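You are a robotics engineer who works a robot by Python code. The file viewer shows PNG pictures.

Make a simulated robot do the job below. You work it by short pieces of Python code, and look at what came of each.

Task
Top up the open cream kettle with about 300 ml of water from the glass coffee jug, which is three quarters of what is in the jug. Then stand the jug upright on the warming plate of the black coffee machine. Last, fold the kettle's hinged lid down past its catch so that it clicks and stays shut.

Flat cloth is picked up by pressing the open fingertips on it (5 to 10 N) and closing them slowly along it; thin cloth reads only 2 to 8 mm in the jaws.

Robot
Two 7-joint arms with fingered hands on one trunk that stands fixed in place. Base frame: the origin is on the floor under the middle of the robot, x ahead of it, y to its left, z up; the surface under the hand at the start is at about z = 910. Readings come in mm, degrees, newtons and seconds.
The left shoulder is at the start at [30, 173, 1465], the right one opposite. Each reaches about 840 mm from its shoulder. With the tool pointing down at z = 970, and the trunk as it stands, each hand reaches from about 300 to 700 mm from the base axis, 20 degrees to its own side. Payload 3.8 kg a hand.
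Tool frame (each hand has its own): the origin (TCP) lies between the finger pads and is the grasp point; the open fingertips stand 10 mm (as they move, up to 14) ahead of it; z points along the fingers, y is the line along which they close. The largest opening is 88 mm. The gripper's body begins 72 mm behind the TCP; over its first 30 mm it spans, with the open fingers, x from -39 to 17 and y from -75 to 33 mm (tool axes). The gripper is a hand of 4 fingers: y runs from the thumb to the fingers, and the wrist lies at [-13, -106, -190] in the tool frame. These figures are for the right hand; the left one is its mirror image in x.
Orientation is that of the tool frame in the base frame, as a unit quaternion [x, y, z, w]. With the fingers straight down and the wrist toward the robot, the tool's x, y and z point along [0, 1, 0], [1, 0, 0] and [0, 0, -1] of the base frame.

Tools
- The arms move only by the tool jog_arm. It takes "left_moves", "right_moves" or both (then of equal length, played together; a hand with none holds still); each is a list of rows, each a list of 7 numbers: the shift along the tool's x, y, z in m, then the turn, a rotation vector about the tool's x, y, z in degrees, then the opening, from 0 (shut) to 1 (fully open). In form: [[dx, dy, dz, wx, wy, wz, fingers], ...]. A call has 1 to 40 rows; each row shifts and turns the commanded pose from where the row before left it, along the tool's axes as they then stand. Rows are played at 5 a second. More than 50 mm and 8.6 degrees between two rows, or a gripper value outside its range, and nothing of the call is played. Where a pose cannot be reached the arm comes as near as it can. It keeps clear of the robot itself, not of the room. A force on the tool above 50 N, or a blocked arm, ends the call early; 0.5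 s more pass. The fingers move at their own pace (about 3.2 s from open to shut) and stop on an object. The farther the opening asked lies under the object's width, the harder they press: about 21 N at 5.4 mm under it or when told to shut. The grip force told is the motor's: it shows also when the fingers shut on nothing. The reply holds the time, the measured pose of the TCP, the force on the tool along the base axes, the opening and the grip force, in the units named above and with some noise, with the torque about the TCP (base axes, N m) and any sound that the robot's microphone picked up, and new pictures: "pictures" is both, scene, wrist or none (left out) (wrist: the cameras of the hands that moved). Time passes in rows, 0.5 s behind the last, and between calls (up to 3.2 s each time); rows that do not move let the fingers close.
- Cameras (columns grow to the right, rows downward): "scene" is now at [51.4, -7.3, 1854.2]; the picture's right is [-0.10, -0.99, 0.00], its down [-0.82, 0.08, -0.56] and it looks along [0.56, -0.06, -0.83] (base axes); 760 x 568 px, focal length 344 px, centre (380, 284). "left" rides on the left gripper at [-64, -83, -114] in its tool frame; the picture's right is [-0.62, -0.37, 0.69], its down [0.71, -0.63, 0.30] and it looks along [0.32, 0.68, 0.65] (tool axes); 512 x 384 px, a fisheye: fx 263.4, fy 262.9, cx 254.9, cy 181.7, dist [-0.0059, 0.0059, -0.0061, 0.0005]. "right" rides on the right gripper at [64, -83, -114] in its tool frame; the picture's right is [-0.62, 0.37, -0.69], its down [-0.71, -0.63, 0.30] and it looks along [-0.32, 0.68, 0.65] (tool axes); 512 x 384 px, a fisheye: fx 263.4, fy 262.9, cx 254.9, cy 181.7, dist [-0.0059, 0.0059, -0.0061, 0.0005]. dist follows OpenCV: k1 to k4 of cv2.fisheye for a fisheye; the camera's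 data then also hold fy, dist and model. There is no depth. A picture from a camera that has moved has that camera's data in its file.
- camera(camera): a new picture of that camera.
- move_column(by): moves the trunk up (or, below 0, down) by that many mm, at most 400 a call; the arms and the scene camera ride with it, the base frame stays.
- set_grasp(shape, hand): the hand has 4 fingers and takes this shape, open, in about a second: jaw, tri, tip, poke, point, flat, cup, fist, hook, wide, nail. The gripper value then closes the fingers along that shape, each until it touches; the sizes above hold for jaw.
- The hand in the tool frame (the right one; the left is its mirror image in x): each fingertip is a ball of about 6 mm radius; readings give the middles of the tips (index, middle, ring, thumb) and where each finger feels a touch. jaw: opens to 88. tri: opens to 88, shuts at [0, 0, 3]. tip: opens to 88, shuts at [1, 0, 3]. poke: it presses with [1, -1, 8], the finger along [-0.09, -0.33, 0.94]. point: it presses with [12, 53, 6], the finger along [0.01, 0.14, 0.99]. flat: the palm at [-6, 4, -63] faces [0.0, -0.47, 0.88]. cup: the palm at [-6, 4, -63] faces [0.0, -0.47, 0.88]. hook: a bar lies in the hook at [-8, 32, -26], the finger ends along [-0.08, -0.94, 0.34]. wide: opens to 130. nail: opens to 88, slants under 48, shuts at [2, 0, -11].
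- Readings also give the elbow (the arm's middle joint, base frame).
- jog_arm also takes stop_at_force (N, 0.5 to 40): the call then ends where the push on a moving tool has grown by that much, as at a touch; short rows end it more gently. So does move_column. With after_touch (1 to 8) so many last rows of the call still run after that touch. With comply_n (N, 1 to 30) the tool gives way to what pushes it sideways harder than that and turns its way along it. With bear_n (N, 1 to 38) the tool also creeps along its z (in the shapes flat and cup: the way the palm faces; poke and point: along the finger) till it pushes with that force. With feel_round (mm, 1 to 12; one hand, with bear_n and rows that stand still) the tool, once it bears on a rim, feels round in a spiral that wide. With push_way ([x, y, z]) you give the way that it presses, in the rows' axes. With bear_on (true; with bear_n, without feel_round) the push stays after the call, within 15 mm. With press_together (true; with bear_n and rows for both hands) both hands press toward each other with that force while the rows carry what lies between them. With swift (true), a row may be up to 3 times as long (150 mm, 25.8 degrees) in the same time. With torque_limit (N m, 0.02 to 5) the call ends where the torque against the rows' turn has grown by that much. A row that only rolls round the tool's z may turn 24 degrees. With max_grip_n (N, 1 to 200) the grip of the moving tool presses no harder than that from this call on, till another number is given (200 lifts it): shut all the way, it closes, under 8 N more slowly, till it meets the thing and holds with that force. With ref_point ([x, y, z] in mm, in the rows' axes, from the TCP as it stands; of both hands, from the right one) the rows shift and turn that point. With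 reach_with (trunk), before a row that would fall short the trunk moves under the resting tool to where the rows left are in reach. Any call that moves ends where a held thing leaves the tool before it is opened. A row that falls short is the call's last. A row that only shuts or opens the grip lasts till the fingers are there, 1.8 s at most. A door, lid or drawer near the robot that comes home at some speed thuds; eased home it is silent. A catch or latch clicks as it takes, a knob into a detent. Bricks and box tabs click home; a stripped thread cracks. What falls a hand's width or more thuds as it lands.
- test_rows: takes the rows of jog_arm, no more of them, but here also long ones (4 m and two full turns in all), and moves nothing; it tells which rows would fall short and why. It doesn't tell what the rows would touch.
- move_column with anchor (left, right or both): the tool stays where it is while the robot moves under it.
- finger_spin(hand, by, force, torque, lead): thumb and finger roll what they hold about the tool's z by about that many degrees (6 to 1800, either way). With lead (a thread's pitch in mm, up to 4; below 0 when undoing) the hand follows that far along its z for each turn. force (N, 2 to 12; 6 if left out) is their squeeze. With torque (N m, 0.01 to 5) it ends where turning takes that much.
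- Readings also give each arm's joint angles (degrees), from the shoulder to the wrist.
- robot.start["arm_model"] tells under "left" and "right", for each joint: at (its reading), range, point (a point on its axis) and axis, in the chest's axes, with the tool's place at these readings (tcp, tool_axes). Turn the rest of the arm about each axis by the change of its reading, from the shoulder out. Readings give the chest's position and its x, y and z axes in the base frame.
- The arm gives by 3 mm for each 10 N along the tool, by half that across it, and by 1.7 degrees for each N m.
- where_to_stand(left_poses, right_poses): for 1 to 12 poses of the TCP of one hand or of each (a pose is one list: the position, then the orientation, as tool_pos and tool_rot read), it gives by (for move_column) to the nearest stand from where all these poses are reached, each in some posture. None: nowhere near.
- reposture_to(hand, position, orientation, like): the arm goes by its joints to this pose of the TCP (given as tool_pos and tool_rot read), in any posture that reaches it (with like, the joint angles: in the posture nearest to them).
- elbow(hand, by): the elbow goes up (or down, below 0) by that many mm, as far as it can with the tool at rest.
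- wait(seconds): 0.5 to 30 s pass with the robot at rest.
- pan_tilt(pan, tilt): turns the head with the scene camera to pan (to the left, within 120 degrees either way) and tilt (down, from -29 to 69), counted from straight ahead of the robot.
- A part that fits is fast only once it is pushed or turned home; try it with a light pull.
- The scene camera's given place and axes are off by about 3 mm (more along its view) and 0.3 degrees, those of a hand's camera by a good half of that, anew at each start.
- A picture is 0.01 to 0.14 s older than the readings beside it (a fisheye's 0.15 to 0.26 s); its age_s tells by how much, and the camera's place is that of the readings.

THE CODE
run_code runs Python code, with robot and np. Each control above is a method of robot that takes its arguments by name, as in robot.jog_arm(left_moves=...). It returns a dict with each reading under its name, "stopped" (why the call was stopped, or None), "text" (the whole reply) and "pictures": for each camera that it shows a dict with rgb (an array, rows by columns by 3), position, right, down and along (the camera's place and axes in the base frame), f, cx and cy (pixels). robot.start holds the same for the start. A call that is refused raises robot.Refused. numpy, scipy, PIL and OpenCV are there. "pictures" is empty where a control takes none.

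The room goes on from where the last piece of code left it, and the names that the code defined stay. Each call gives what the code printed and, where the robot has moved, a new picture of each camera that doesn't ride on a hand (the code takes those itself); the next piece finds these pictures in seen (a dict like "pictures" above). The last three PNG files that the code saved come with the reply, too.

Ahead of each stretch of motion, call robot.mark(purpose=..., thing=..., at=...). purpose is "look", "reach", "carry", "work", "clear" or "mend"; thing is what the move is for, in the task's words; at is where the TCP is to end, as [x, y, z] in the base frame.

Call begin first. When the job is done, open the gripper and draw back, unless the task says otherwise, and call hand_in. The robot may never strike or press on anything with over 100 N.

Request:
begin()

```text
The code runs in /workdir/runs/start0.
t: 0.0
left_tool_pos: [517.4, 107.2, 1410.2]
left_tool_rot: [0.707, 0.707, 0.0, 0.0]
left_force: [-0.2, -0.5, 0.2]
left_ft_torque: [0.0, -0.01, 0.0]
left_opening: 87.7
left_grip_force: 0.1
left_shape: jaw
left_fingertips: [[-5.1, 49.0, 1.9], [8.8, 50.1, 2.9], [23.3, 49.7, -0.6], [0.2, -50.2, 1.2]]
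left_joint angles: [-20.7, 22.3, -7.7, 110.9, -60.5, 25.1, 58.9]
left_elbow: [175.7, 222.2, 1752.7]
right_tool_pos: [509.5, -305.5, 1406.6]
right_tool_rot: [0.708, 0.707, 0.001, 0.0]
right_force: [-0.2, -0.3, 0.0]
right_ft_torque: [-0.01, 0.01, 0.0]
right_opening: 87.7
right_grip_force: 0.0
right_shape: jaw
right_fingertips: [[5.2, 48.7, 1.3], [-9.2, 50.2, 2.2], [-23.3, 50.1, -0.2], [0.0, -50.0, 0.7]]
right_joint angles: [16.0, 14.4, 2.8, 108.2, -26.0, 18.3, 1.6]
right_elbow: [140.3, -306.8, 1738.7]
trunk travel left (down, up): [-472.0, 118.0]
chest position: [0.1, -0.3, 1464.7]
chest axes: [[1.0, 0.0, -0.0003], [0.0, 1.0, 0.0001], [0.0003, -0.0001, 1.0]]
head pan, tilt: [-5.8, 55.8]
at 0 s; pictures: scene
```

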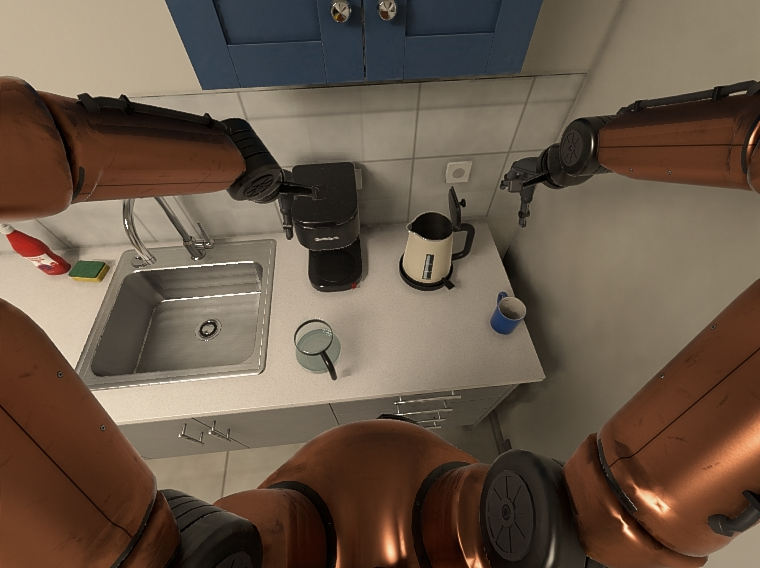

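```python
from PIL import Image
import cv2, json
print(robot.start.keys())
print(robot.start['arm_model'])
s=robot.camera(camera='scene')
P0=s['pictures']['scene']
print({k:v for k,v in P0.items() if k!='rgb'})
def crop(p,box,name,sc=4):
    im=Image.fromarray(p['rgb']).crop(box)
    im=im.resize((im.width*sc,im.height*sc),Image.BICUBIC); im.save(name)
crop(P0,(270,140,550,400),'a.png',4)
L0=robot.camera(camera='left')['pictures']['left']
R0=robot.camera(camera='right')['pictures']['right']
print({k:v for k,v in L0.items() if k!='rgb'})
print({k:v for k,v in R0.items() if k!='rgb'})
crop(L0,(0,0,512,384),'b.png',2)
crop(R0,(0,0,512,384),'c.png',2)
```

```text
dict_keys(['stopped', 'text', 't', 'left_tool_pos', 'left_tool_rot', 'left_force', 'left_ft_torque', 'left_opening', 'left_grip_force', 'left_shape', 'left_fingertips', 'left_joint angles', 'left_elbow', 'right_tool_pos', 'right_tool_rot', 'right_force', 'right_ft_torque', 'right_opening', 'right_grip_force', 'right_shape', 'right_fingertips', 'right_joint angles', 'right_elbow', 'trunk travel left (down, up)', 'chest position', 'chest axes', 'head pan, tilt', 'pictures', 'arm_model'])
{'left': {'at': [-20.68, 22.25, -7.67, 110.86, -60.47, 25.09, 58.92], 'range': [[-129.0, 129.0], [-84.0, 118.0], [-147.0, 147.0], [2.0, 147.0], [-164.0, 164.0], [-115.0, 115.0], [-172.0, 172.0]], 'point': [[29.7, 119.3, -148.3], [29.6, 173.5, 0.3], [63.9, 192.1, 88.8], [175.9, 224.2, 285.3], [267.6, 191.9, 255.8], [413.3, 118.4, 136.1], [455.5, 118.4, 80.2]], 'axis': [[-0.0002, 0.343, 0.9394], [0.3532, 0.8788, -0.3208], [-0.354, -0.1918, -0.9154], [0.2345, 0.9293, -0.2854], [-0.72, 0.3633, 0.5913], [0.6839, 0.5162, 0.5156], [-0.6021, 0.0001, 0.7985]], 'slides': [False, False, False, False, False, False, False], 'tcp': [519.3, 105.8,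 -53.7], 'tool_axes': [[0.0001, 1.0, -0.0001], [1.0, -0.0001, 0.0003], [0.0003, -0.0001, -1.0]]}, 'right': {'at': [15.98, 14.43, 2.8, 108.15, -26.0, 18.28, 1.6], 'range': [[-129.0, 129.0], [-84.0, 118.0], [-147.0, 147.0], [2.0, 147.0], [-164.0, 164.0], [-115.0, 115.0], [-172.0, 172.0]], 'point': [[29.7, -119.1, -148.3], [29.6, -173.4, 0.3], [52.8, -211.7, 86.0], [140.2, -305.5, 275.1], [237.0, -319.4, 247.3], [403.3, -317.6, 132.1], [445.5, -317.6, 76.2]], 'axis': [[0.0002, 0.3429, -0.9394], [0.2753, 0.9031, 0.3297], [0.2393, -0.3965, 0.8863], [0.2295, 0.9101, 0.3452], [0.8219, 0.0087, -0.5695], [-0.0223, 0.9996, -0.0168], [0.602, 0.0, -0.7985]], 'slides': [False, False, False, False, False, False, False], 'tcp': [509.3, -305.0, -57.7], 'tool_axes': [[0.0, 1.0, 0.0], [1.0, 0.0, 0.0002], [0.0002, 0.0, -1.0]]}}
{'position': array([  51.4,   -7.3, 1854.2]), 'right': array([-0.1018, -0.9948,  0.    ]), 'down': array([-0.8226,  0.0842, -0.5624]), 'along': array([ 0.5595, -0.0572, -0.8269]), 'f': 344.0, 'cx': 380.0, 'cy': 284.0, 'age_s': 0.107}
{'position': array([ 435.5,   43.7, 1524.4]), 'right': array([-0.3684, -0.6204, -0.6924]), 'down': array([-0.6309,  0.7138, -0.3039]), 'along': array([ 0.6828,  0.3249, -0.6543]), 'f': 263.4, 'cx': 254.9, 'cy': 181.7, 'fy': 262.9, 'dist': array([-0.0059,  0.0059, -0.0061,  0.0005]), 'model': 'fisheye', 'age_s': 0.253}
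{'position': array([ 426.8, -241.2, 1520.2]), 'right': array([ 0.3685, -0.6199,  0.6928]), 'down': array([-0.6311, -0.714 , -0.3033]), 'along': array([ 0.6827, -0.3254, -0.6542]), 'f': 263.4, 'cx': 254.9, 'cy': 181.7, 'fy': 262.9, 'dist': array([-0.0059,  0.0059, -0.0061,  0.0005]), 'model': 'fisheye', 'age_s': 0.197}
at 0 s; pictures: a.png, b.png, c.png
```

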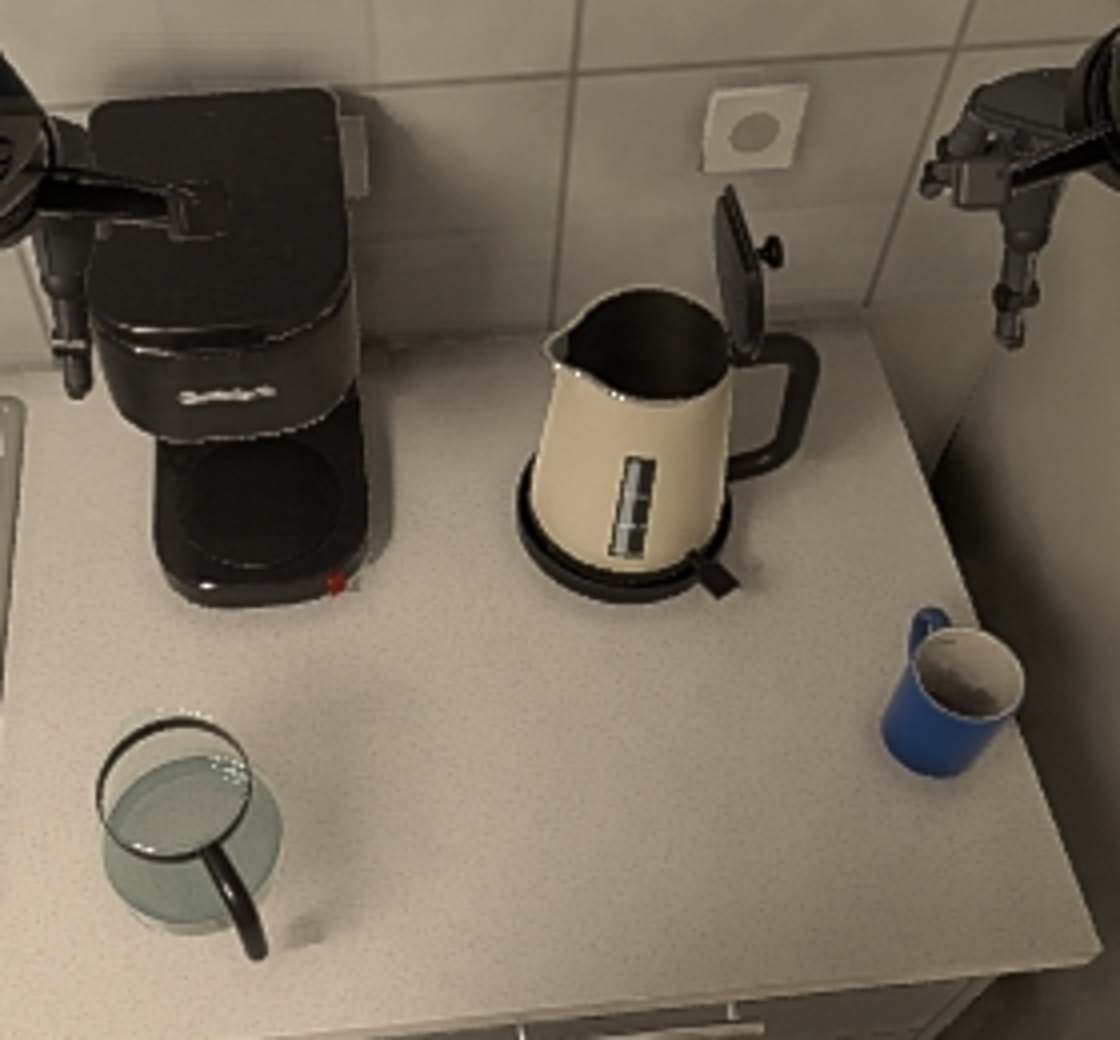

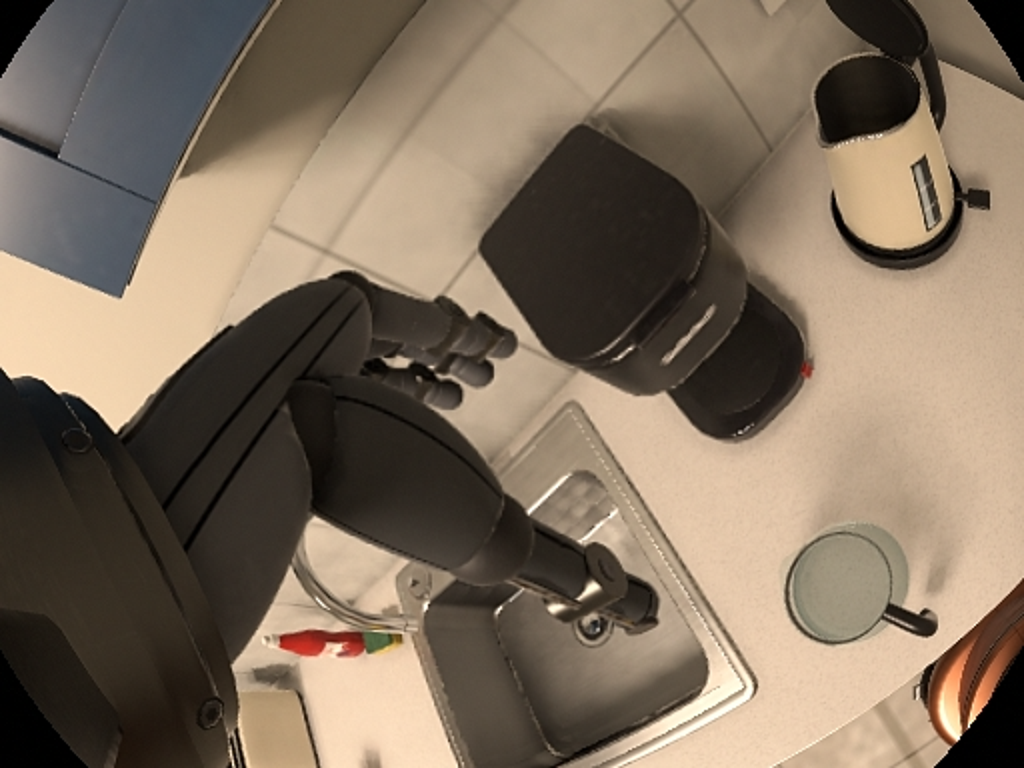

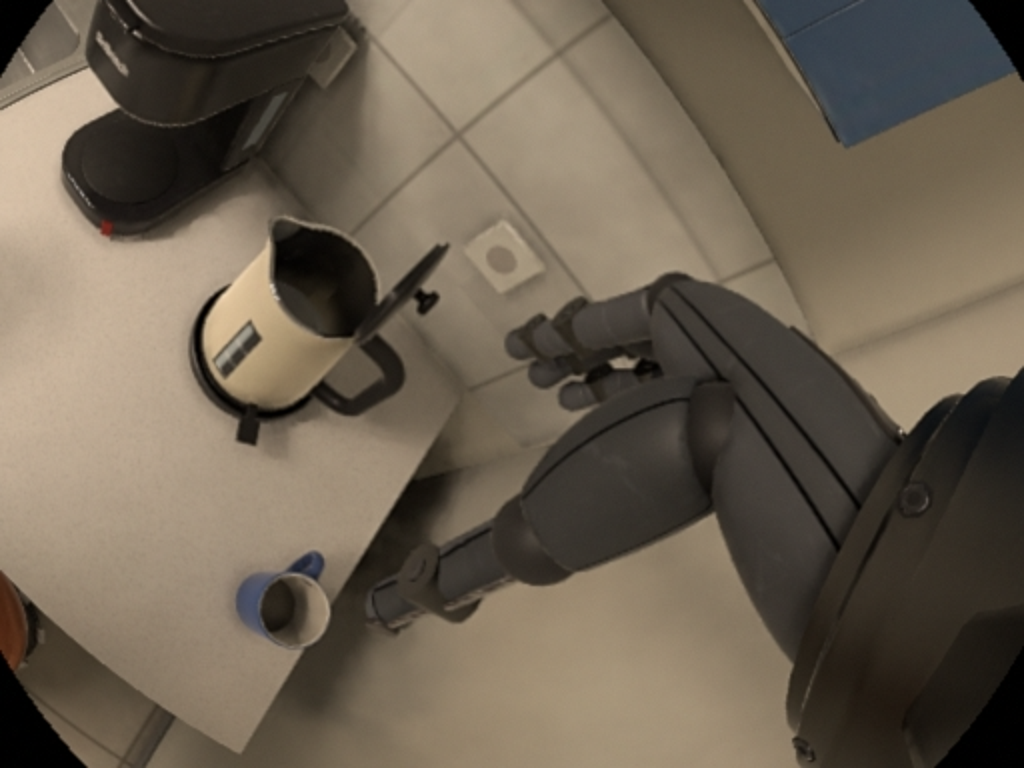

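```python
from scipy.spatial.transform import Rotation as Rot
from scipy.optimize import least_squares
from PIL import ImageDraw
np.set_printoptions(precision=3,suppress=True,linewidth=150)
def ray(p,u,v):
    x=(u-p['cx'])/p['f']; y=(v-p['cy'])/p.get('fy',p['f'])
    if p.get('model')=='fisheye':
        td=np.hypot(x,y); th=td; k=p['dist']
        for i in range(20):
            th=td/(1+k[0]*th**2+k[1]*th**4+k[2]*th**6+k[3]*th**8)
        s=np.sin(th)/max(td,1e-9); d=np.array([x*s,y*s,np.cos(th)])
    else: d=np.array([x,y,1.])
    d=d[0]*p['right']+d[1]*p['down']+d[2]*p['along']
    return d/np.linalg.norm(d)
def proj(p,X):
    X=np.atleast_2d(np.array(X,float))-p['position']
    x,y,z=X@p['right'],X@p['down'],X@p['along']
    if p.get('model')=='fisheye':
        r=np.hypot(x,y); th=np.arctan2(r,z);k=p['dist']
        td=th*(1+k[0]*th**2+k[1]*th**4+k[2]*th**6+k[3]*th**8)
        a,b=x/np.maximum(r,1e-9)*td,y/np.maximum(r,1e-9)*td
    else: a,b=x/z,y/z
    return np.stack([p['cx']+p['f']*a,p['cy']+p.get('fy',p['f'])*b],1)
def onz(p,u,v,z):
    d=ray(p,u,v); return p['position']+d*(z-p['position'][2])/d[2]
def tri(obs):
    A=np.zeros((3,3));b=np.zeros(3);L=[]
    for p,u,v in obs:
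        d=ray(p,u,v);M=np.eye(3)-np.outer(d,d);A+=M;b+=M@p['position'];L.append((M,p['position']))
    X=np.linalg.solve(A,b)
    return X,[round(float(np.linalg.norm(M@(X-o))),1) for M,o in L]
def avg(cam,n=6):
    ps=[robot.camera(camera=cam)['pictures'][cam] for i in range(n)]
    p=dict(ps[-1]); p['rgb']=np.mean([q['rgb'] for q in ps],0).round().astype(np.uint8)
    for k in ['position','right','down','along']: p[k]=np.mean([q[k] for q in ps],0)
    return p
def view(p,box,name,sc=8,curves=[],gamma=1,grid=10):
    rgb=(255*(p['rgb']/255.)**gamma).astype(np.uint8)
    im=Image.fromarray(rgb).crop(box)
    im=im.resize((im.width*sc,im.height*sc),Image.BICUBIC)
    d=ImageDraw.Draw(im)
    # pixel coordinates: index i is centre of pixel i
    f=lambda u,v:((u+.5-box[0])*sc,(v+.5-box[1])*sc)
    for u in range(-(-box[0]//grid)*grid,box[2],grid):
        x,_=f(u,0); d.line([(x,0),(x,8)],fill='yellow'); d.text((x+2,8),str(u),fill='yellow')
    for v in range(-(-box[1]//grid)*grid,box[3],grid):
        _,y=f(0,v); d.line([(0,y),(8,y)],fill='yellow'); d.text((10,y-5),str(v),fill='yellow')
    cols=['red','lime','cyan','magenta','yellow','orange']
    for i,c in enumerate(curves):
        for u,v in proj(p,c):
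            x,y=f(u,v); d.ellipse([x-1.2,y-1.2,x+1.2,y+1.2],fill=cols[i%6])
    im.save(name)
P0=avg('scene');L0=avg('left');R0=avg('right')
view(P0,(280,305,360,390),'a.png',12)
view(L0,(380,245,480,335),'b.png',11)
view(P0,(390,175,490,305),'c.png',8)
```

```text
at 0 s; pictures: a.png, b.png, c.png
```

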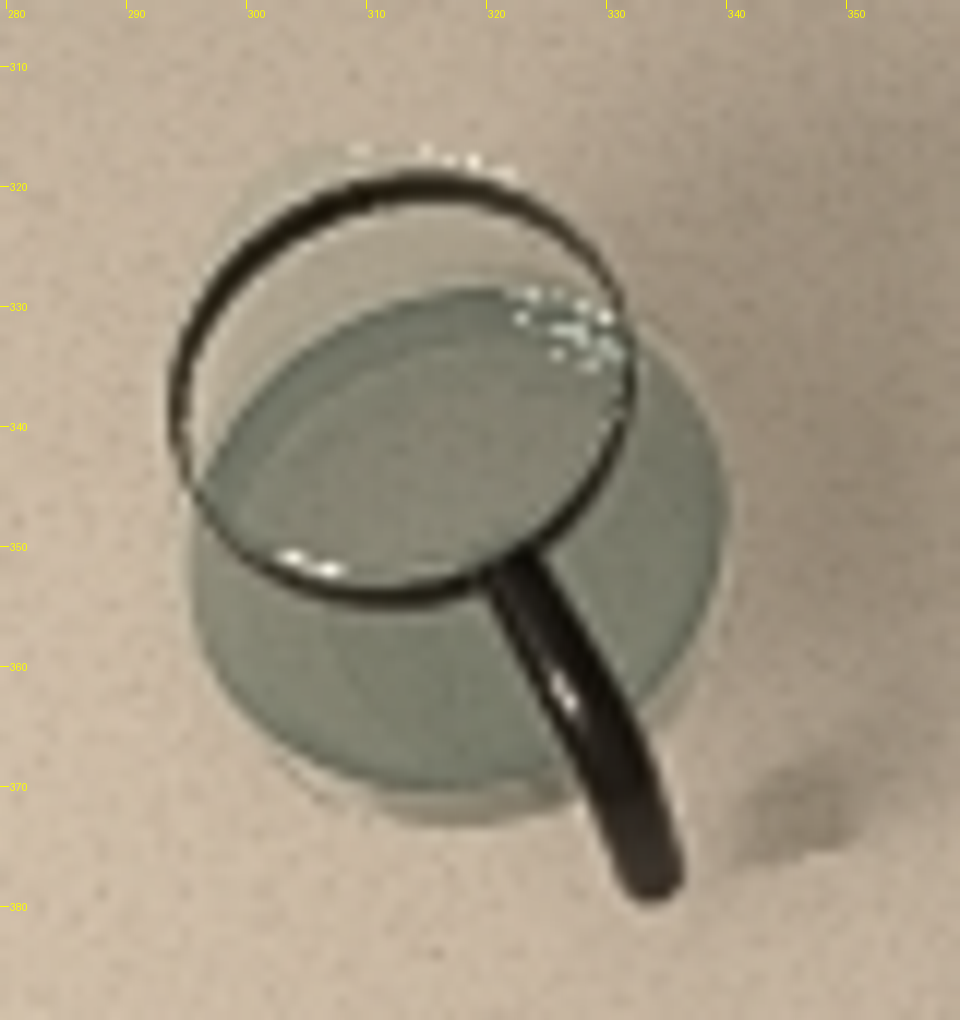

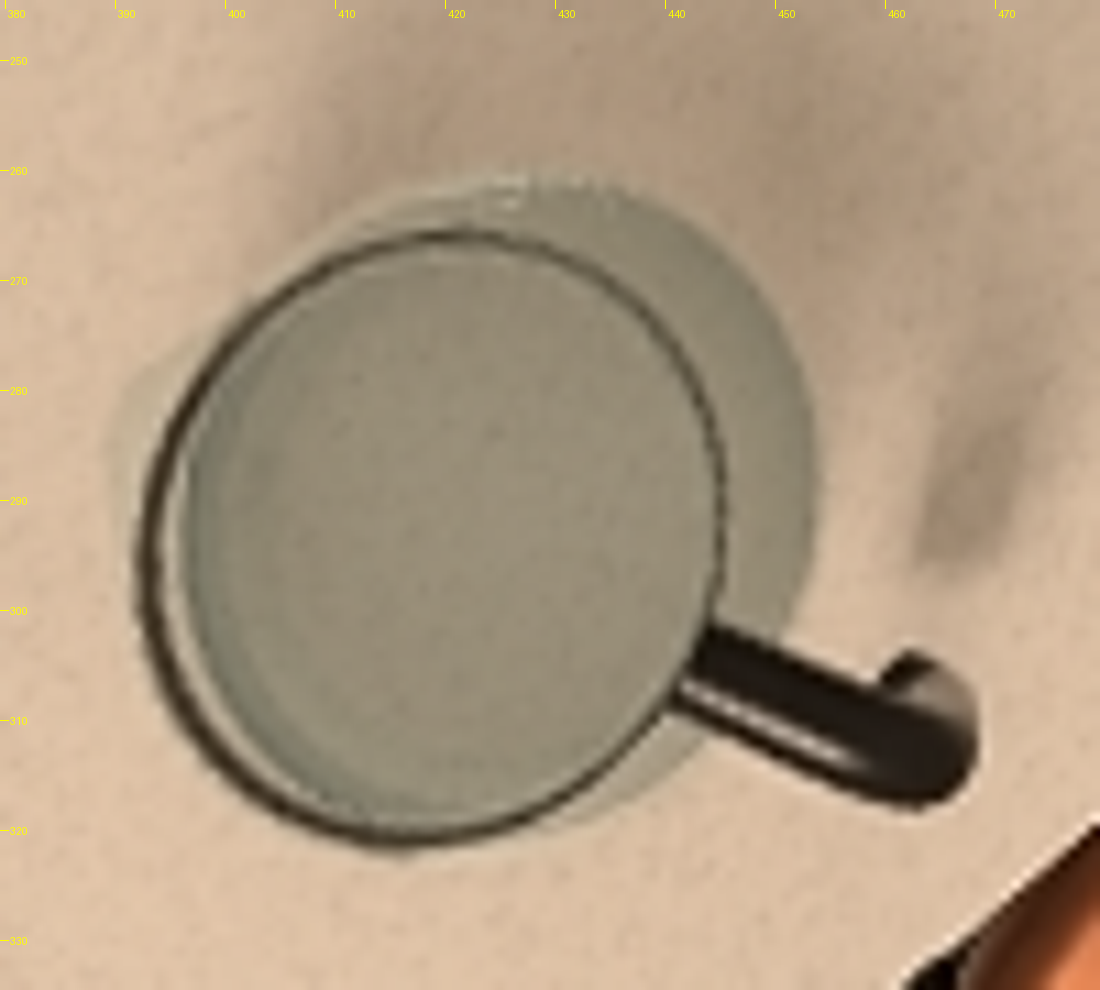

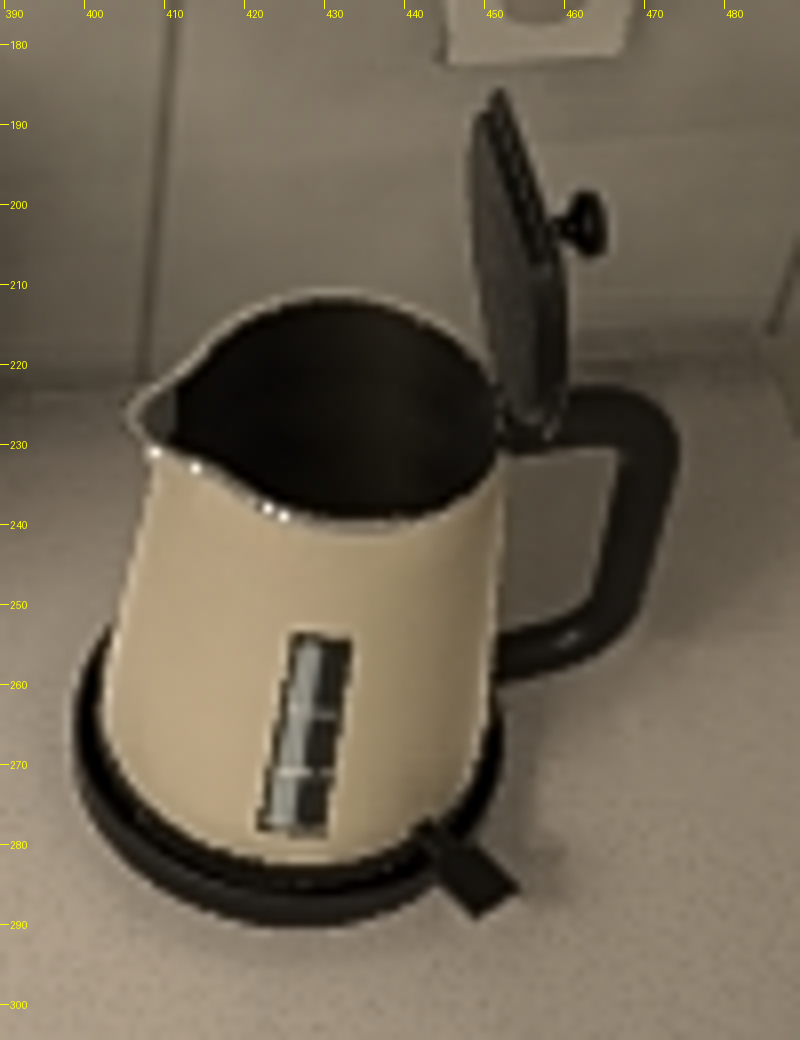

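```python
view(R0,(85,95,235,230),'a.png',7,gamma=.7)
view(L0,(395,0,505,140),'b.png',7,gamma=.7)
view(P0,(280,150,380,300),'c.png',7,gamma=.5)
```

```text
at 0 s; pictures: a.png, b.png, c.png
```

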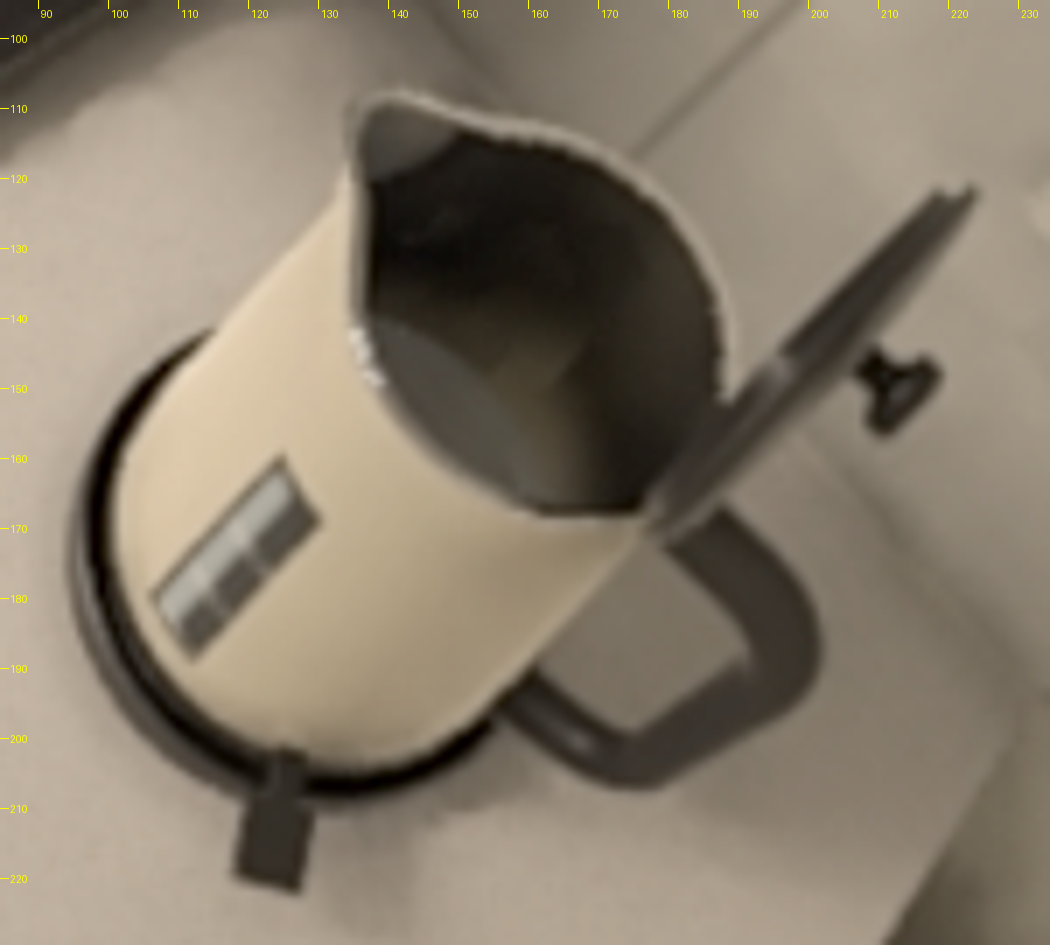

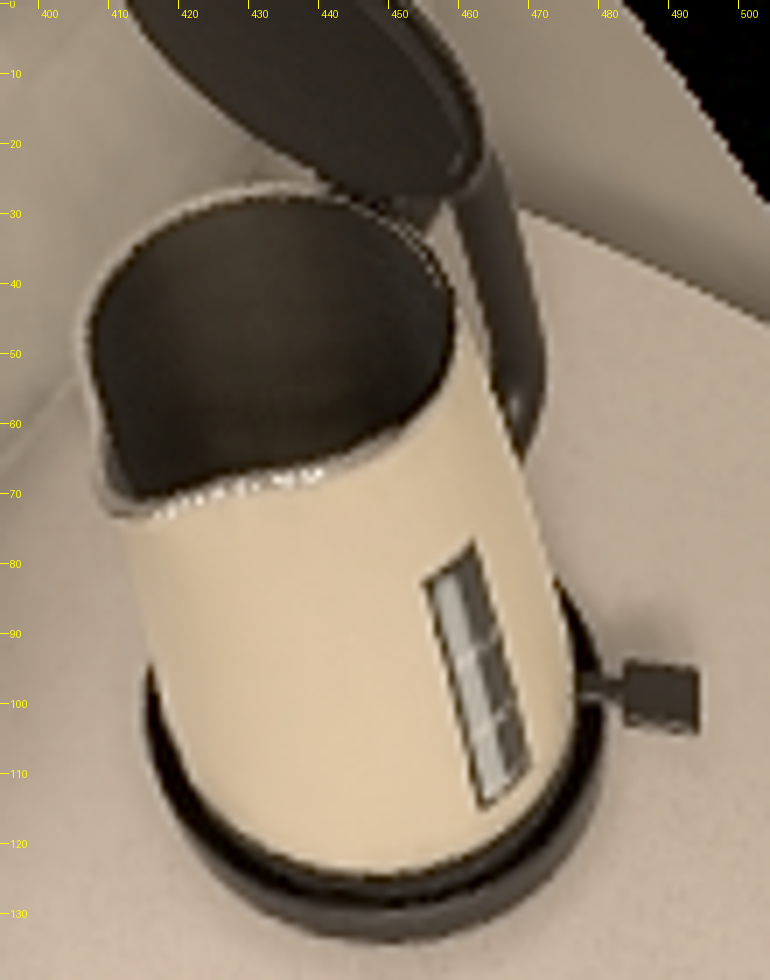

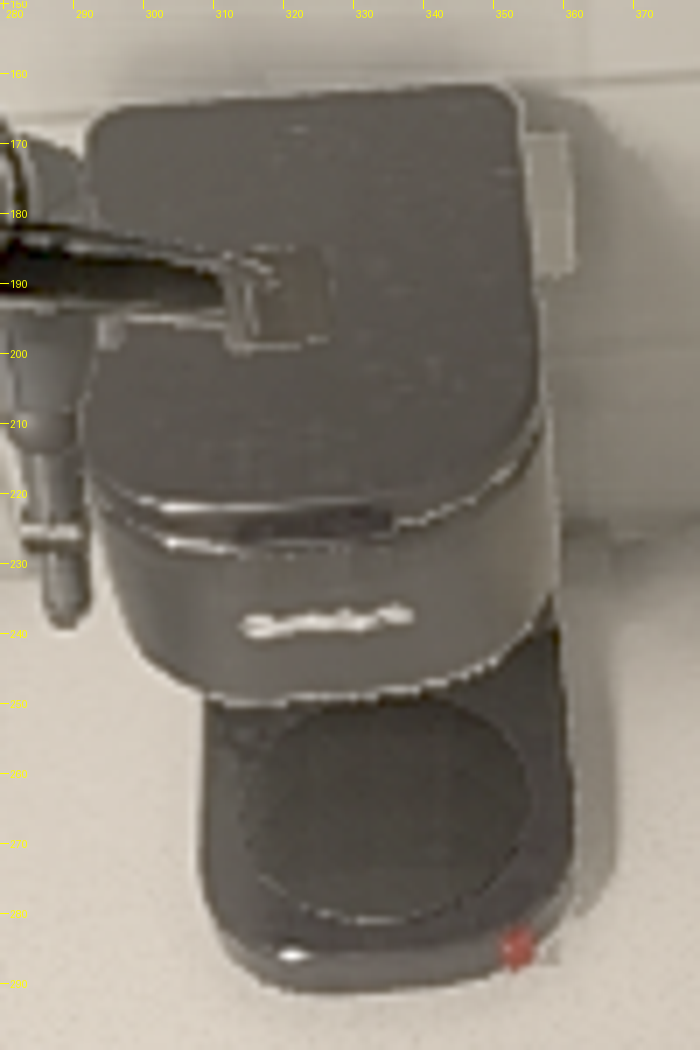

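```python
view(R0,(20,0,190,130),'a.png',6,gamma=.5)
view(L0,(230,50,415,230),'b.png',6,gamma=.5)
```

```text
at 0 s; pictures: a.png, b.png
```

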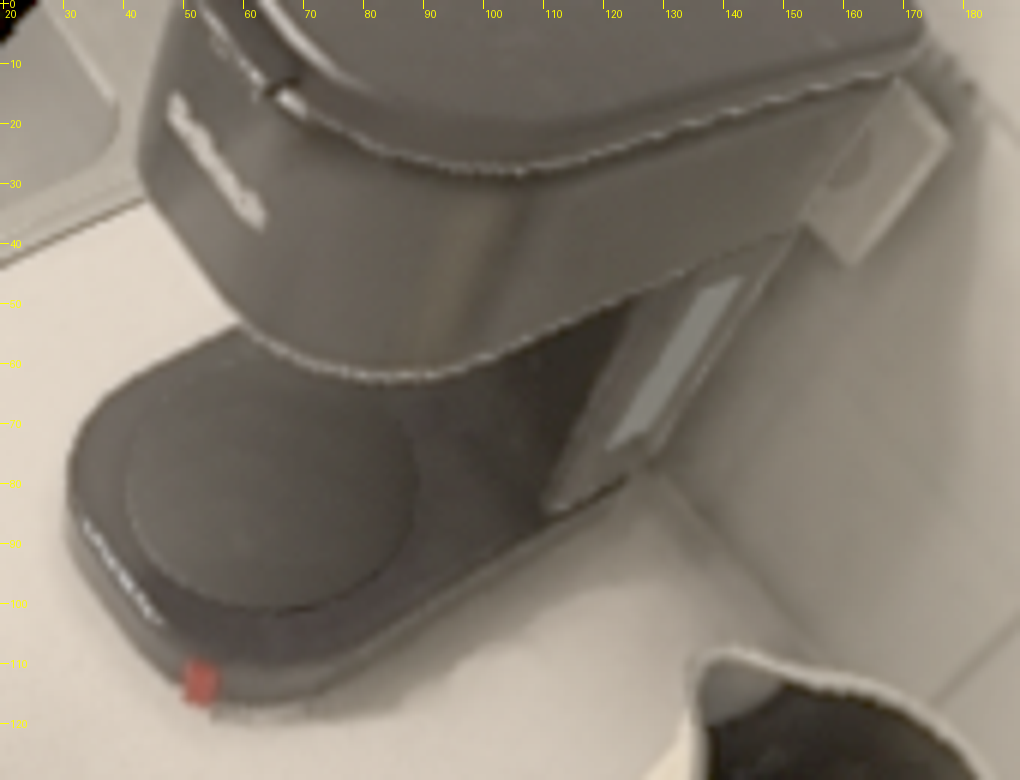

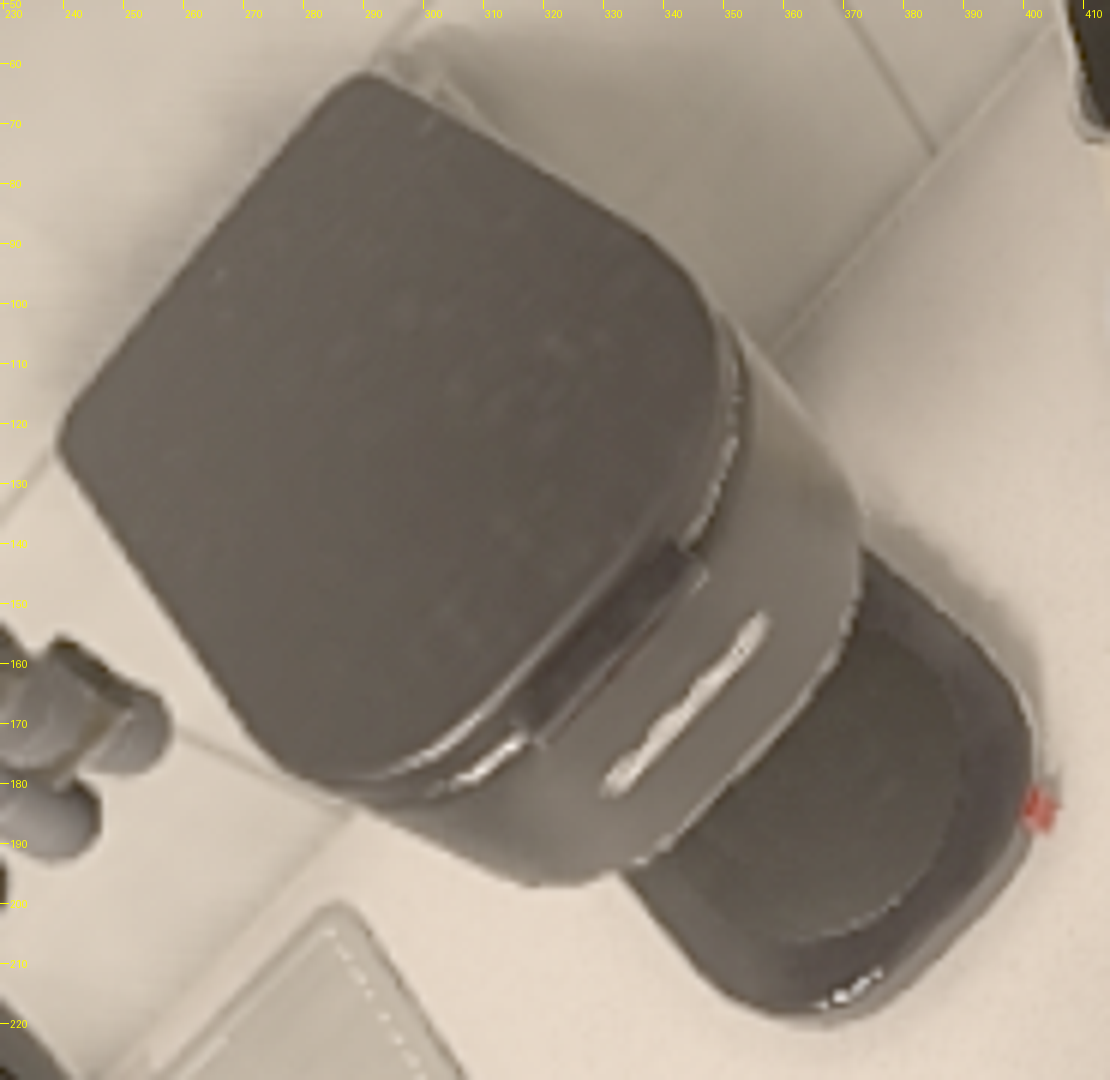

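```python
def px(box,sc,pts): return [(x/sc+box[0]-.5,y/sc+box[1]-.5) for x,y in pts]
def circ(c,r,n=72):
    a=np.linspace(0,2*np.pi,n,endpoint=False)
    return np.stack([c[0]+r*np.cos(a),c[1]+r*np.sin(a),np.full(n,c[2])],1)
def fitc(obs,x0):
    def res(q):
        o=[]
        for p,pts in obs:
            for u,v in pts:
                X=onz(p,u,v,q[2]); o.append(np.hypot(*(X[:2]-q[:2]))-q[3])
        return o
    r=least_squares(res,x0); return r.x,np.std(r.fun)
jb=(280,305);lb=(380,245)
col=fitc([(P0,px(jb,12,[(420,187),(300,222),(215,305),(178,410),(215,515),(300,583),(400,598),(560,525),(618,430),(628,350),(580,250),(500,200)])),
 (L0,px(lb,11,[(450,235),(300,285),(200,390),(150,560),(190,720),(290,812),(420,838),(560,800),(720,520),(690,380),(600,275)]))],[400,100,1030,50]);print('collar',col)
wat=fitc([(P0,px(jb,12,[(470,287),(330,335),(240,425),(192,580),(230,700),(330,772),(460,792),(700,610),(725,500),(680,375)])),
 (L0,px(lb,11,[(185,520),(215,670),(300,770),(420,806),(200,430)]))],[400,100,950,60]);print('water',wat)
ket=fitc([(P0,px((390,175),8,[(330,292),(250,312),(420,312),(480,365),(490,470),(440,515),(370,527),(300,520)])),
 (R0,px((85,95),7,[(560,135),(640,180),(700,260),(727,350),(380,395),(440,465),(520,510),(600,518)])),
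 (L0,px((395,0),7,[(280,188),(180,205),(110,265),(83,345),(400,222),(455,290),(445,385),(390,440)]))],[700,-200,1100,55]);print('kettle rim',ket)
pl=fitc([(P0,px((280,150),7,[(380,922),(300,908),(258,872),(245,810),(275,740),(480,712),(520,755),(532,800),(510,865),(450,908)])),
 (R0,px((20,0),6,[(125,490),(150,560),(210,602),(280,612),(360,580),(410,520),(415,460),(390,400),(150,410)])),
 (L0,px((230,50),6,[(800,941),(870,920),(930,860),(962,780),(955,710),(910,645),(720,905),(680,850)]))],[700,80,940,60]);print('plate',pl)
def T(*obs): return tri([(p,*px(b,s,[q])[0]) for p,b,s,q in obs])
print('red',T((P0,(280,150),7,(516,947)),(R0,(20,0),6,(200,683)),(L0,(230,50),6,(1038,810))))
print('logoL',T((P0,(280,150),7,(243,627)),(R0,(20,0),6,(173,98)),(L0,(230,50),6,(608,792))))
print('logoR',T((P0,(280,150),7,(413,614)),(R0,(20,0),6,(262,225)),(L0,(230,50),6,(765,615))))
print('spout',T((P0,(390,175),8,(130,418)),(R0,(85,95),7,(362,100)),(L0,(395,0),7,(108,512))))
print('knob',T((P0,(390,175),8,(597,224)),(R0,(85,95),7,(907,398))))
print('lidtip',T((P0,(390,175),8,(500,92)),(R0,(85,95),7,(975,188))))
print('switch',T((P0,(390,175),8,(520,887)),(R0,(85,95),7,(300,895)),(L0,(395,0),7,(698,668))),T((P0,(390,175),8,(477,918)),(R0,(85,95),7,(233,877)),(L0,(395,0),7,(699,733))))
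print('counter corner',tri([(P0,545,378.5),(R0,120,376)]))
print('sink corner', tri([(P0,275.5,240),(L0,286,200)]))
view(P0,(280,305,360,390),'a.png',12,[circ(col[0][:3],col[0][3]),circ(wat[0][:3],wat[0][3])])
view(L0,(380,245,480,335),'b.png',11,[circ(col[0][:3],col[0][3]),circ(wat[0][:3],wat[0][3])])
```

```text
collar (array([ 457.445,  124.958, 1036.13 ,   48.538]), np.float64(0.7900927279619285))
water (array([460.906, 125.78 , 950.64 ,  61.793]), np.float64(1.8200508512205273))
kettle rim (array([ 725.533, -228.696, 1130.546,   56.78 ]), np.float64(2.0349892374201857))
plate (array([750.714,  68.752, 954.594,  67.484]), np.float64(1.9137463197308546))
red (array([676.875,  13.512, 933.71 ]), [3.2, 1.9, 1.6])
logoL (array([ 680.092,  103.722, 1161.303]), [2.1, 0.5, 1.8])
logoR (array([ 680.268,   38.546, 1161.108]), [2.4, 1.7, 1.0])
spout (array([ 732.839, -151.587, 1123.654]), [3.5, 2.5, 1.3])
knob (array([ 718.65 , -301.104, 1218.046]), [1.3, 1.3])
lidtip (array([ 771.588, -277.452, 1230.281]), [1.8, 1.8])
switch (array([ 626.737, -301.571,  958.461]), [1.5, 1.6, 0.7]) (array([ 615.596, -282.057,  955.51 ]), [1.8, 1.1, 1.5])
counter corner (array([ 326.311, -500.804,  906.565]), [0.1, 0.1])
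sink corner (array([897.037, 277.413, 936.403]), [0.0, 0.0])
at 0 s; pictures: a.png, b.png
```

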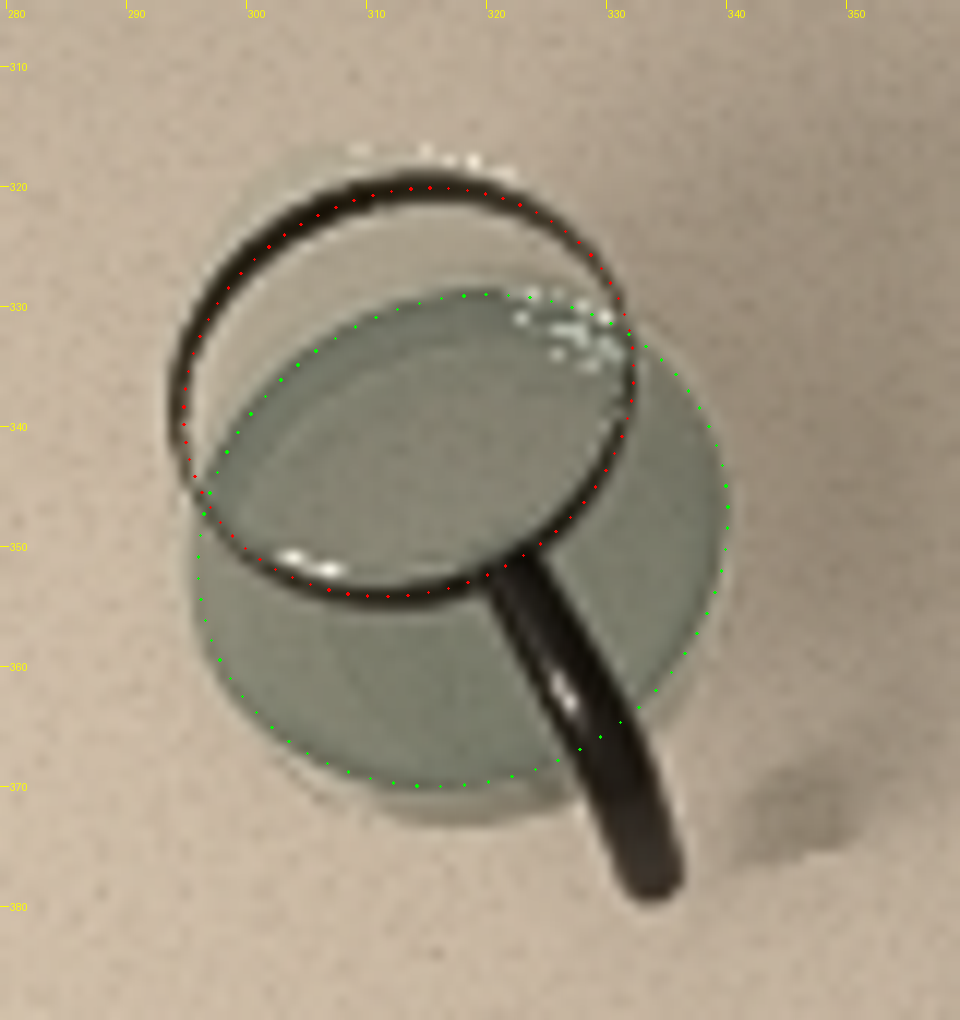

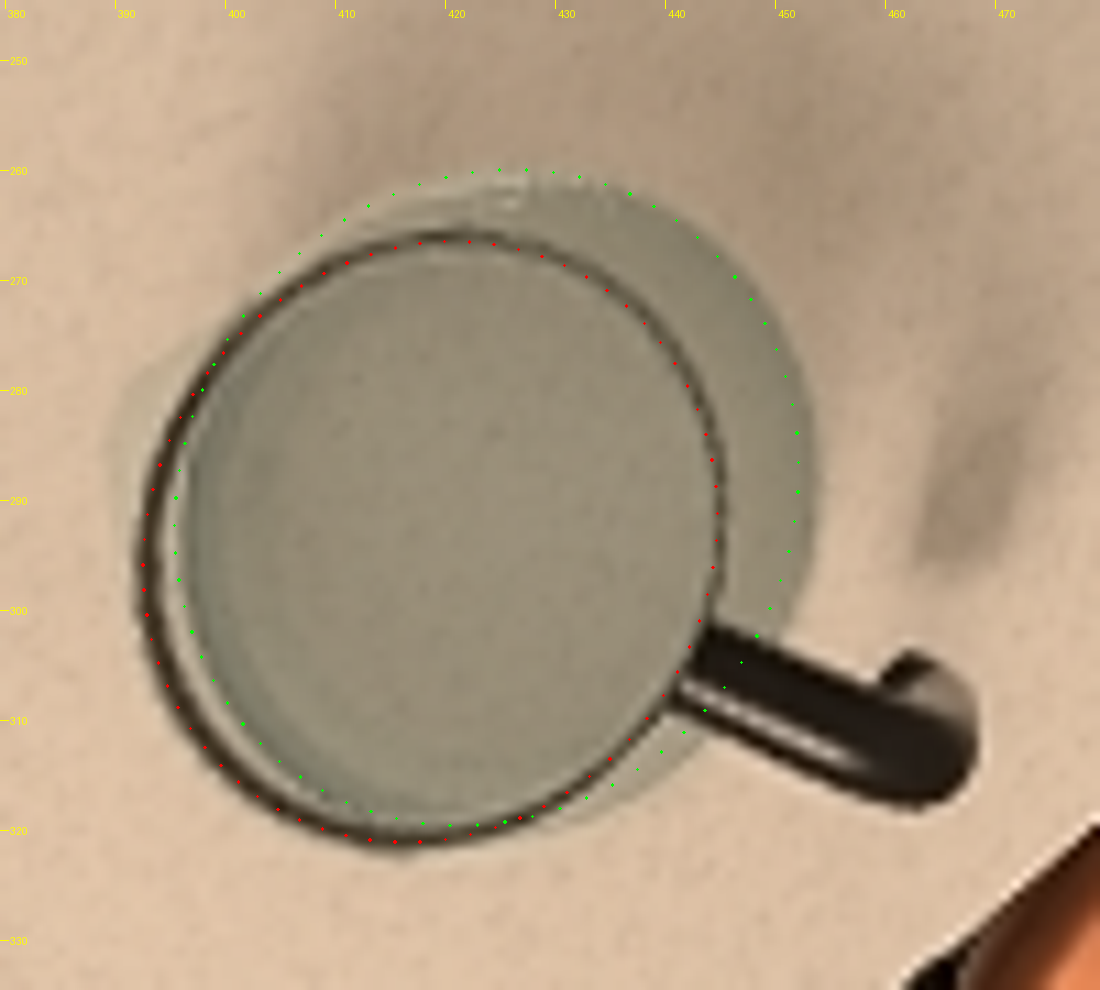

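```python
print('cab corner',tri([(P0,520.5,75),(R0,423,73.5)]), tri([(P0,203,89),(L0,60,148)]))
print('handle root',T((P0,jb,12,(510,567)),(L0,lb,11,(690,665))))
for z in (1036,1030,1020,1000,980,960,940):
    print(z,[onz(L0,*px(lb,11,[q])[0],z)[:2].round(0) for q in [(690,665),(900,755),(935,750),(935,700),(905,675),(112,410)]],[onz(P0,*px(jb,12,[q])[0],z)[:2].round(0) for q in [(510,567),(610,740),(652,870),(290,160)]])
for q in [(130,421),(330,402),(540,379)]: print('edge',onz(P0,*q,910))
for q in [(380,224),(488,220)]: print('back',onz(P0,*q,910))
# overhang
for q in [(330,697)]:
    d=ray(P0,*px((280,150),7,[q])[0]); print('overhang',P0['position']+d*(680-P0['position'][0])/d[0])
for q in [(190,265)]:
    d=ray(R0,*px((20,0),6,[q])[0]); print('overhang',R0['position']+d*(680-R0['position'][0])/d[0])
for q in [(740,775)]:
    d=ray(L0,*px((230,50),6,[q])[0]); print('overhang',L0['position']+d*(680-L0['position'][0])/d[0])
print('column foot',onz(R0,*px((20,0),6,[(545,510)])[0],945))
view(P0,(150,0,600,130),'a.png',2,grid=50)
```

```text
cab corner (array([ 723.415, -345.678, 1533.64 ]), [1.4, 1.4]) (array([ 731.618,  249.759, 1533.393]), [0.4, 0.4])
handle root (array([ 412.959,  102.858, 1036.57 ]), [0.7, 0.7])
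1036 [array([413., 102.]), array([378.,  84.]), array([375.,  79.]), array([381.,  75.]), array([388.,  76.]), array([510., 154.])] [array([413., 104.]), array([373.,  83.]), array([345.,  76.]), array([516., 152.])]
1030 [array([413., 103.]), array([377.,  84.]), array([374.,  80.]), array([381.,  75.]), array([387.,  77.]), array([511., 155.])] [array([416., 104.]), array([375.,  84.]), array([347.,  76.]), array([520., 153.])]
1020 [array([412., 104.]), array([376.,  85.]), array([373.,  80.]), array([380.,  76.]), array([386.,  77.]), array([513., 158.])] [array([420., 106.]), array([379.,  85.]), array([350.,  77.]), array([525., 155.])]
1000 [array([411., 107.]), array([374.,  87.]), array([370.,  82.]), array([377.,  77.]), array([385.,  79.]), array([516., 162.])] [array([429., 108.]), array([387.,  87.]), array([357.,  79.]), array([537., 159.])]
980 [array([410., 109.]), array([372.,  88.]), array([368.,  83.]), array([375.,  78.]), array([383.,  80.]), array([519., 167.])] [array([438., 111.]), array([395.,  90.]), array([365.,  81.]), array([548., 163.])]
960 [array([409., 111.]), array([369.,  90.]), array([365.,  85.]), array([373.,  80.]), array([381.,  81.]), array([522., 171.])] [array([447., 114.]), array([403.,  92.]), array([372.,  83.]), array([559., 167.])]
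940 [array([409., 114.]), array([367.,  92.]), array([363.,  86.]), array([371.,  81.]), array([379.,  83.]), array([525., 176.])] [array([456., 117.]), array([411.,  94.]), array([379.,  85.]), array([571., 171.])]
edge [326.226 621.01  910.   ]
edge [321.865 100.354 910.   ]
edge [ 325.35  -484.723  910.   ]
back [ 962.136 -100.431  910.   ]
back [ 941.105 -510.843  910.   ]
overhang [ 680.      77.191 1119.708]
overhang [ 680.      70.396 1113.709]
overhang [ 680.      76.856 1112.548]
column foot [853.114 -11.447 945.   ]
at 0 s; pictures: a.png
```

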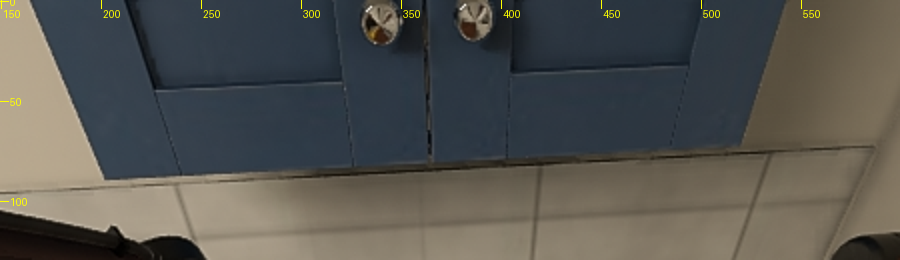

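```python
AM=robot.start['arm_model']
def fk(q,hand='right',chest=np.array([0,0,1464.7])):
    m=AM[hand]; R=np.eye(3); t=np.zeros(3); pts=[]
    for i in range(7):
        p=np.array(m['point'][i]); a=np.array(m['axis'][i]); a=a/np.linalg.norm(a)
        pts.append(R@p+t+chest)
        Ri=Rot.from_rotvec(a*np.radians(q[i]-m['at'][i])).as_matrix()
        t=R@(p-Ri@p)+t; R=R@Ri
    return R@np.array(m['tcp'])+t+chest, R@np.array(m['tool_axes']).T, np.array(pts)
def Rz(a): return Rot.from_euler('z',a,degrees=True).as_matrix()
def Ry(a): return Rot.from_euler('y',a,degrees=True).as_matrix()
def Rx(a): return Rot.from_euler('x',a,degrees=True).as_matrix()
def side(th): return Rz(th)@np.array([[0,0,1.],[0,-1,0],[1,0,0]]).T   # right hand: x up, z heading th
def pose(s,h='right'): return np.array(s[h+'_tool_pos'],float),Rot.from_quat(s[h+'_tool_rot']).as_matrix()
def row(p0,R0_,p1,R1,g): return [*(R0_.T@(p1-p0)/1000),*Rot.from_matrix(R0_.T@R1).as_rotvec(degrees=True),g]
def pq(p,R): return [*map(float,p),*map(float,Rot.from_matrix(R).as_quat())]
S=robot.start
bar=np.array([373,82,995.])
for th in (10,27,45,60,75,90):
    R=side(th); p=bar-R@np.array([-8,28,-30])
    r=robot.test_rows(right_moves=[row(*pose(S),p,R,1)])
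    print(th,p,p+R@[-13,-106,-190]); print('   ',r['text'])
    print('   ',robot.where_to_stand(right_poses=[pq(p,R)])['text'])
```

```text
10 [ 397.682  114.784 1003.   ] [192.162 186.181 990.   ]
    right hand would fall short: row 1 (row 1: joint 2 at its end (1 is at the shoulder); short by 73.0 mm and 14.0 degrees; the last pose is in reach with the trunk moved by -100.0 mm; with reach_with the robot looks for a place from which the rows are in reach)
right fingertips at the last pose, as now bent (base frame): [[407.0, 67.0, 1008.0], [408.0, 66.0, 994.0], [405.0, 65.0, 980.0], [389.0, 164.0, 1003.0]]
    by: -200.0
27 [ 387.018  120.568 1003.   ] [169.604 128.756 990.   ]
    right hand would fall short: row 1 (row 1: the arm would meet the robot's body; short by 160.0 mm and 28.0 degrees; the last pose is in reach with the trunk moved by -100.0 mm; with reach_with the robot looks for a place from which the rows are in reach)
right fingertips at the last pose, as now bent (base frame): [[410.0, 78.0, 1008.0], [411.0, 77.0, 994.0], [409.0, 76.0, 980.0], [364.0, 165.0, 1003.0]]
    by: -100.0
45 [ 374.414  123.012 1003.   ] [165.111  63.615 990.   ]
    right hand would fall short: row 1 (row 1: the arm would meet the robot's body; short by 129.0 mm and 21.0 degrees; the last pose is in reach with the trunk moved by -400.0 mm; with reach_with the robot looks for a place from which the rows are in reach)
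right fingertips at the last pose, as now bent (base frame): [[409.0, 89.0, 1008.0], [411.0, 89.0, 994.0], [409.0, 87.0, 980.0], [339.0, 159.0, 1003.0]]
    by: -400.0
60 [ 363.751  121.981 1003.   ] [176.953  10.436 990.   ]
    right hand would fall short: row 1 (row 1: the arm would meet the robot's body; short by 83.0 mm and 13.0 degrees; the last pose is in reach with the trunk moved by -400.0 mm; with reach_with the robot looks for a place from which the rows are in reach)
right fingertips at the last pose, as now bent (base frame): [[406.0, 99.0, 1008.0], [408.0, 99.0, 994.0], [406.0, 97.0, 980.0], [320.0, 147.0, 1003.0]]
    by: -400.0
75 [ 353.719  118.225 1003.   ] [202.155 -37.866 990.   ]
    right hand would fall short: row 1 (row 1: joint 2 at its end (1 is at the shoulder); short by 17.0 mm and 3.0 degrees; the last pose is in reach with the trunk moved by -350.0 mm; with reach_with the robot looks for a place from which the rows are in reach)
right fingertips at the last pose, as now bent (base frame): [[401.0, 107.0, 1008.0], [402.0, 108.0, 994.0], [401.0, 105.0, 980.0], [305.0, 132.0, 1003.0]]
    by: None
90 [ 345.  112. 1003.] [239. -78. 990.]
    every row is in reach
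right fingertips at the last pose, as now bent (base frame): [[393.0, 114.0, 1008.0], [394.0, 115.0, 994.0], [394.0, 112.0, 980.0], [294.0, 113.0, 1003.0]]
    by: -100.0
at 0 s; pictures: scene
```

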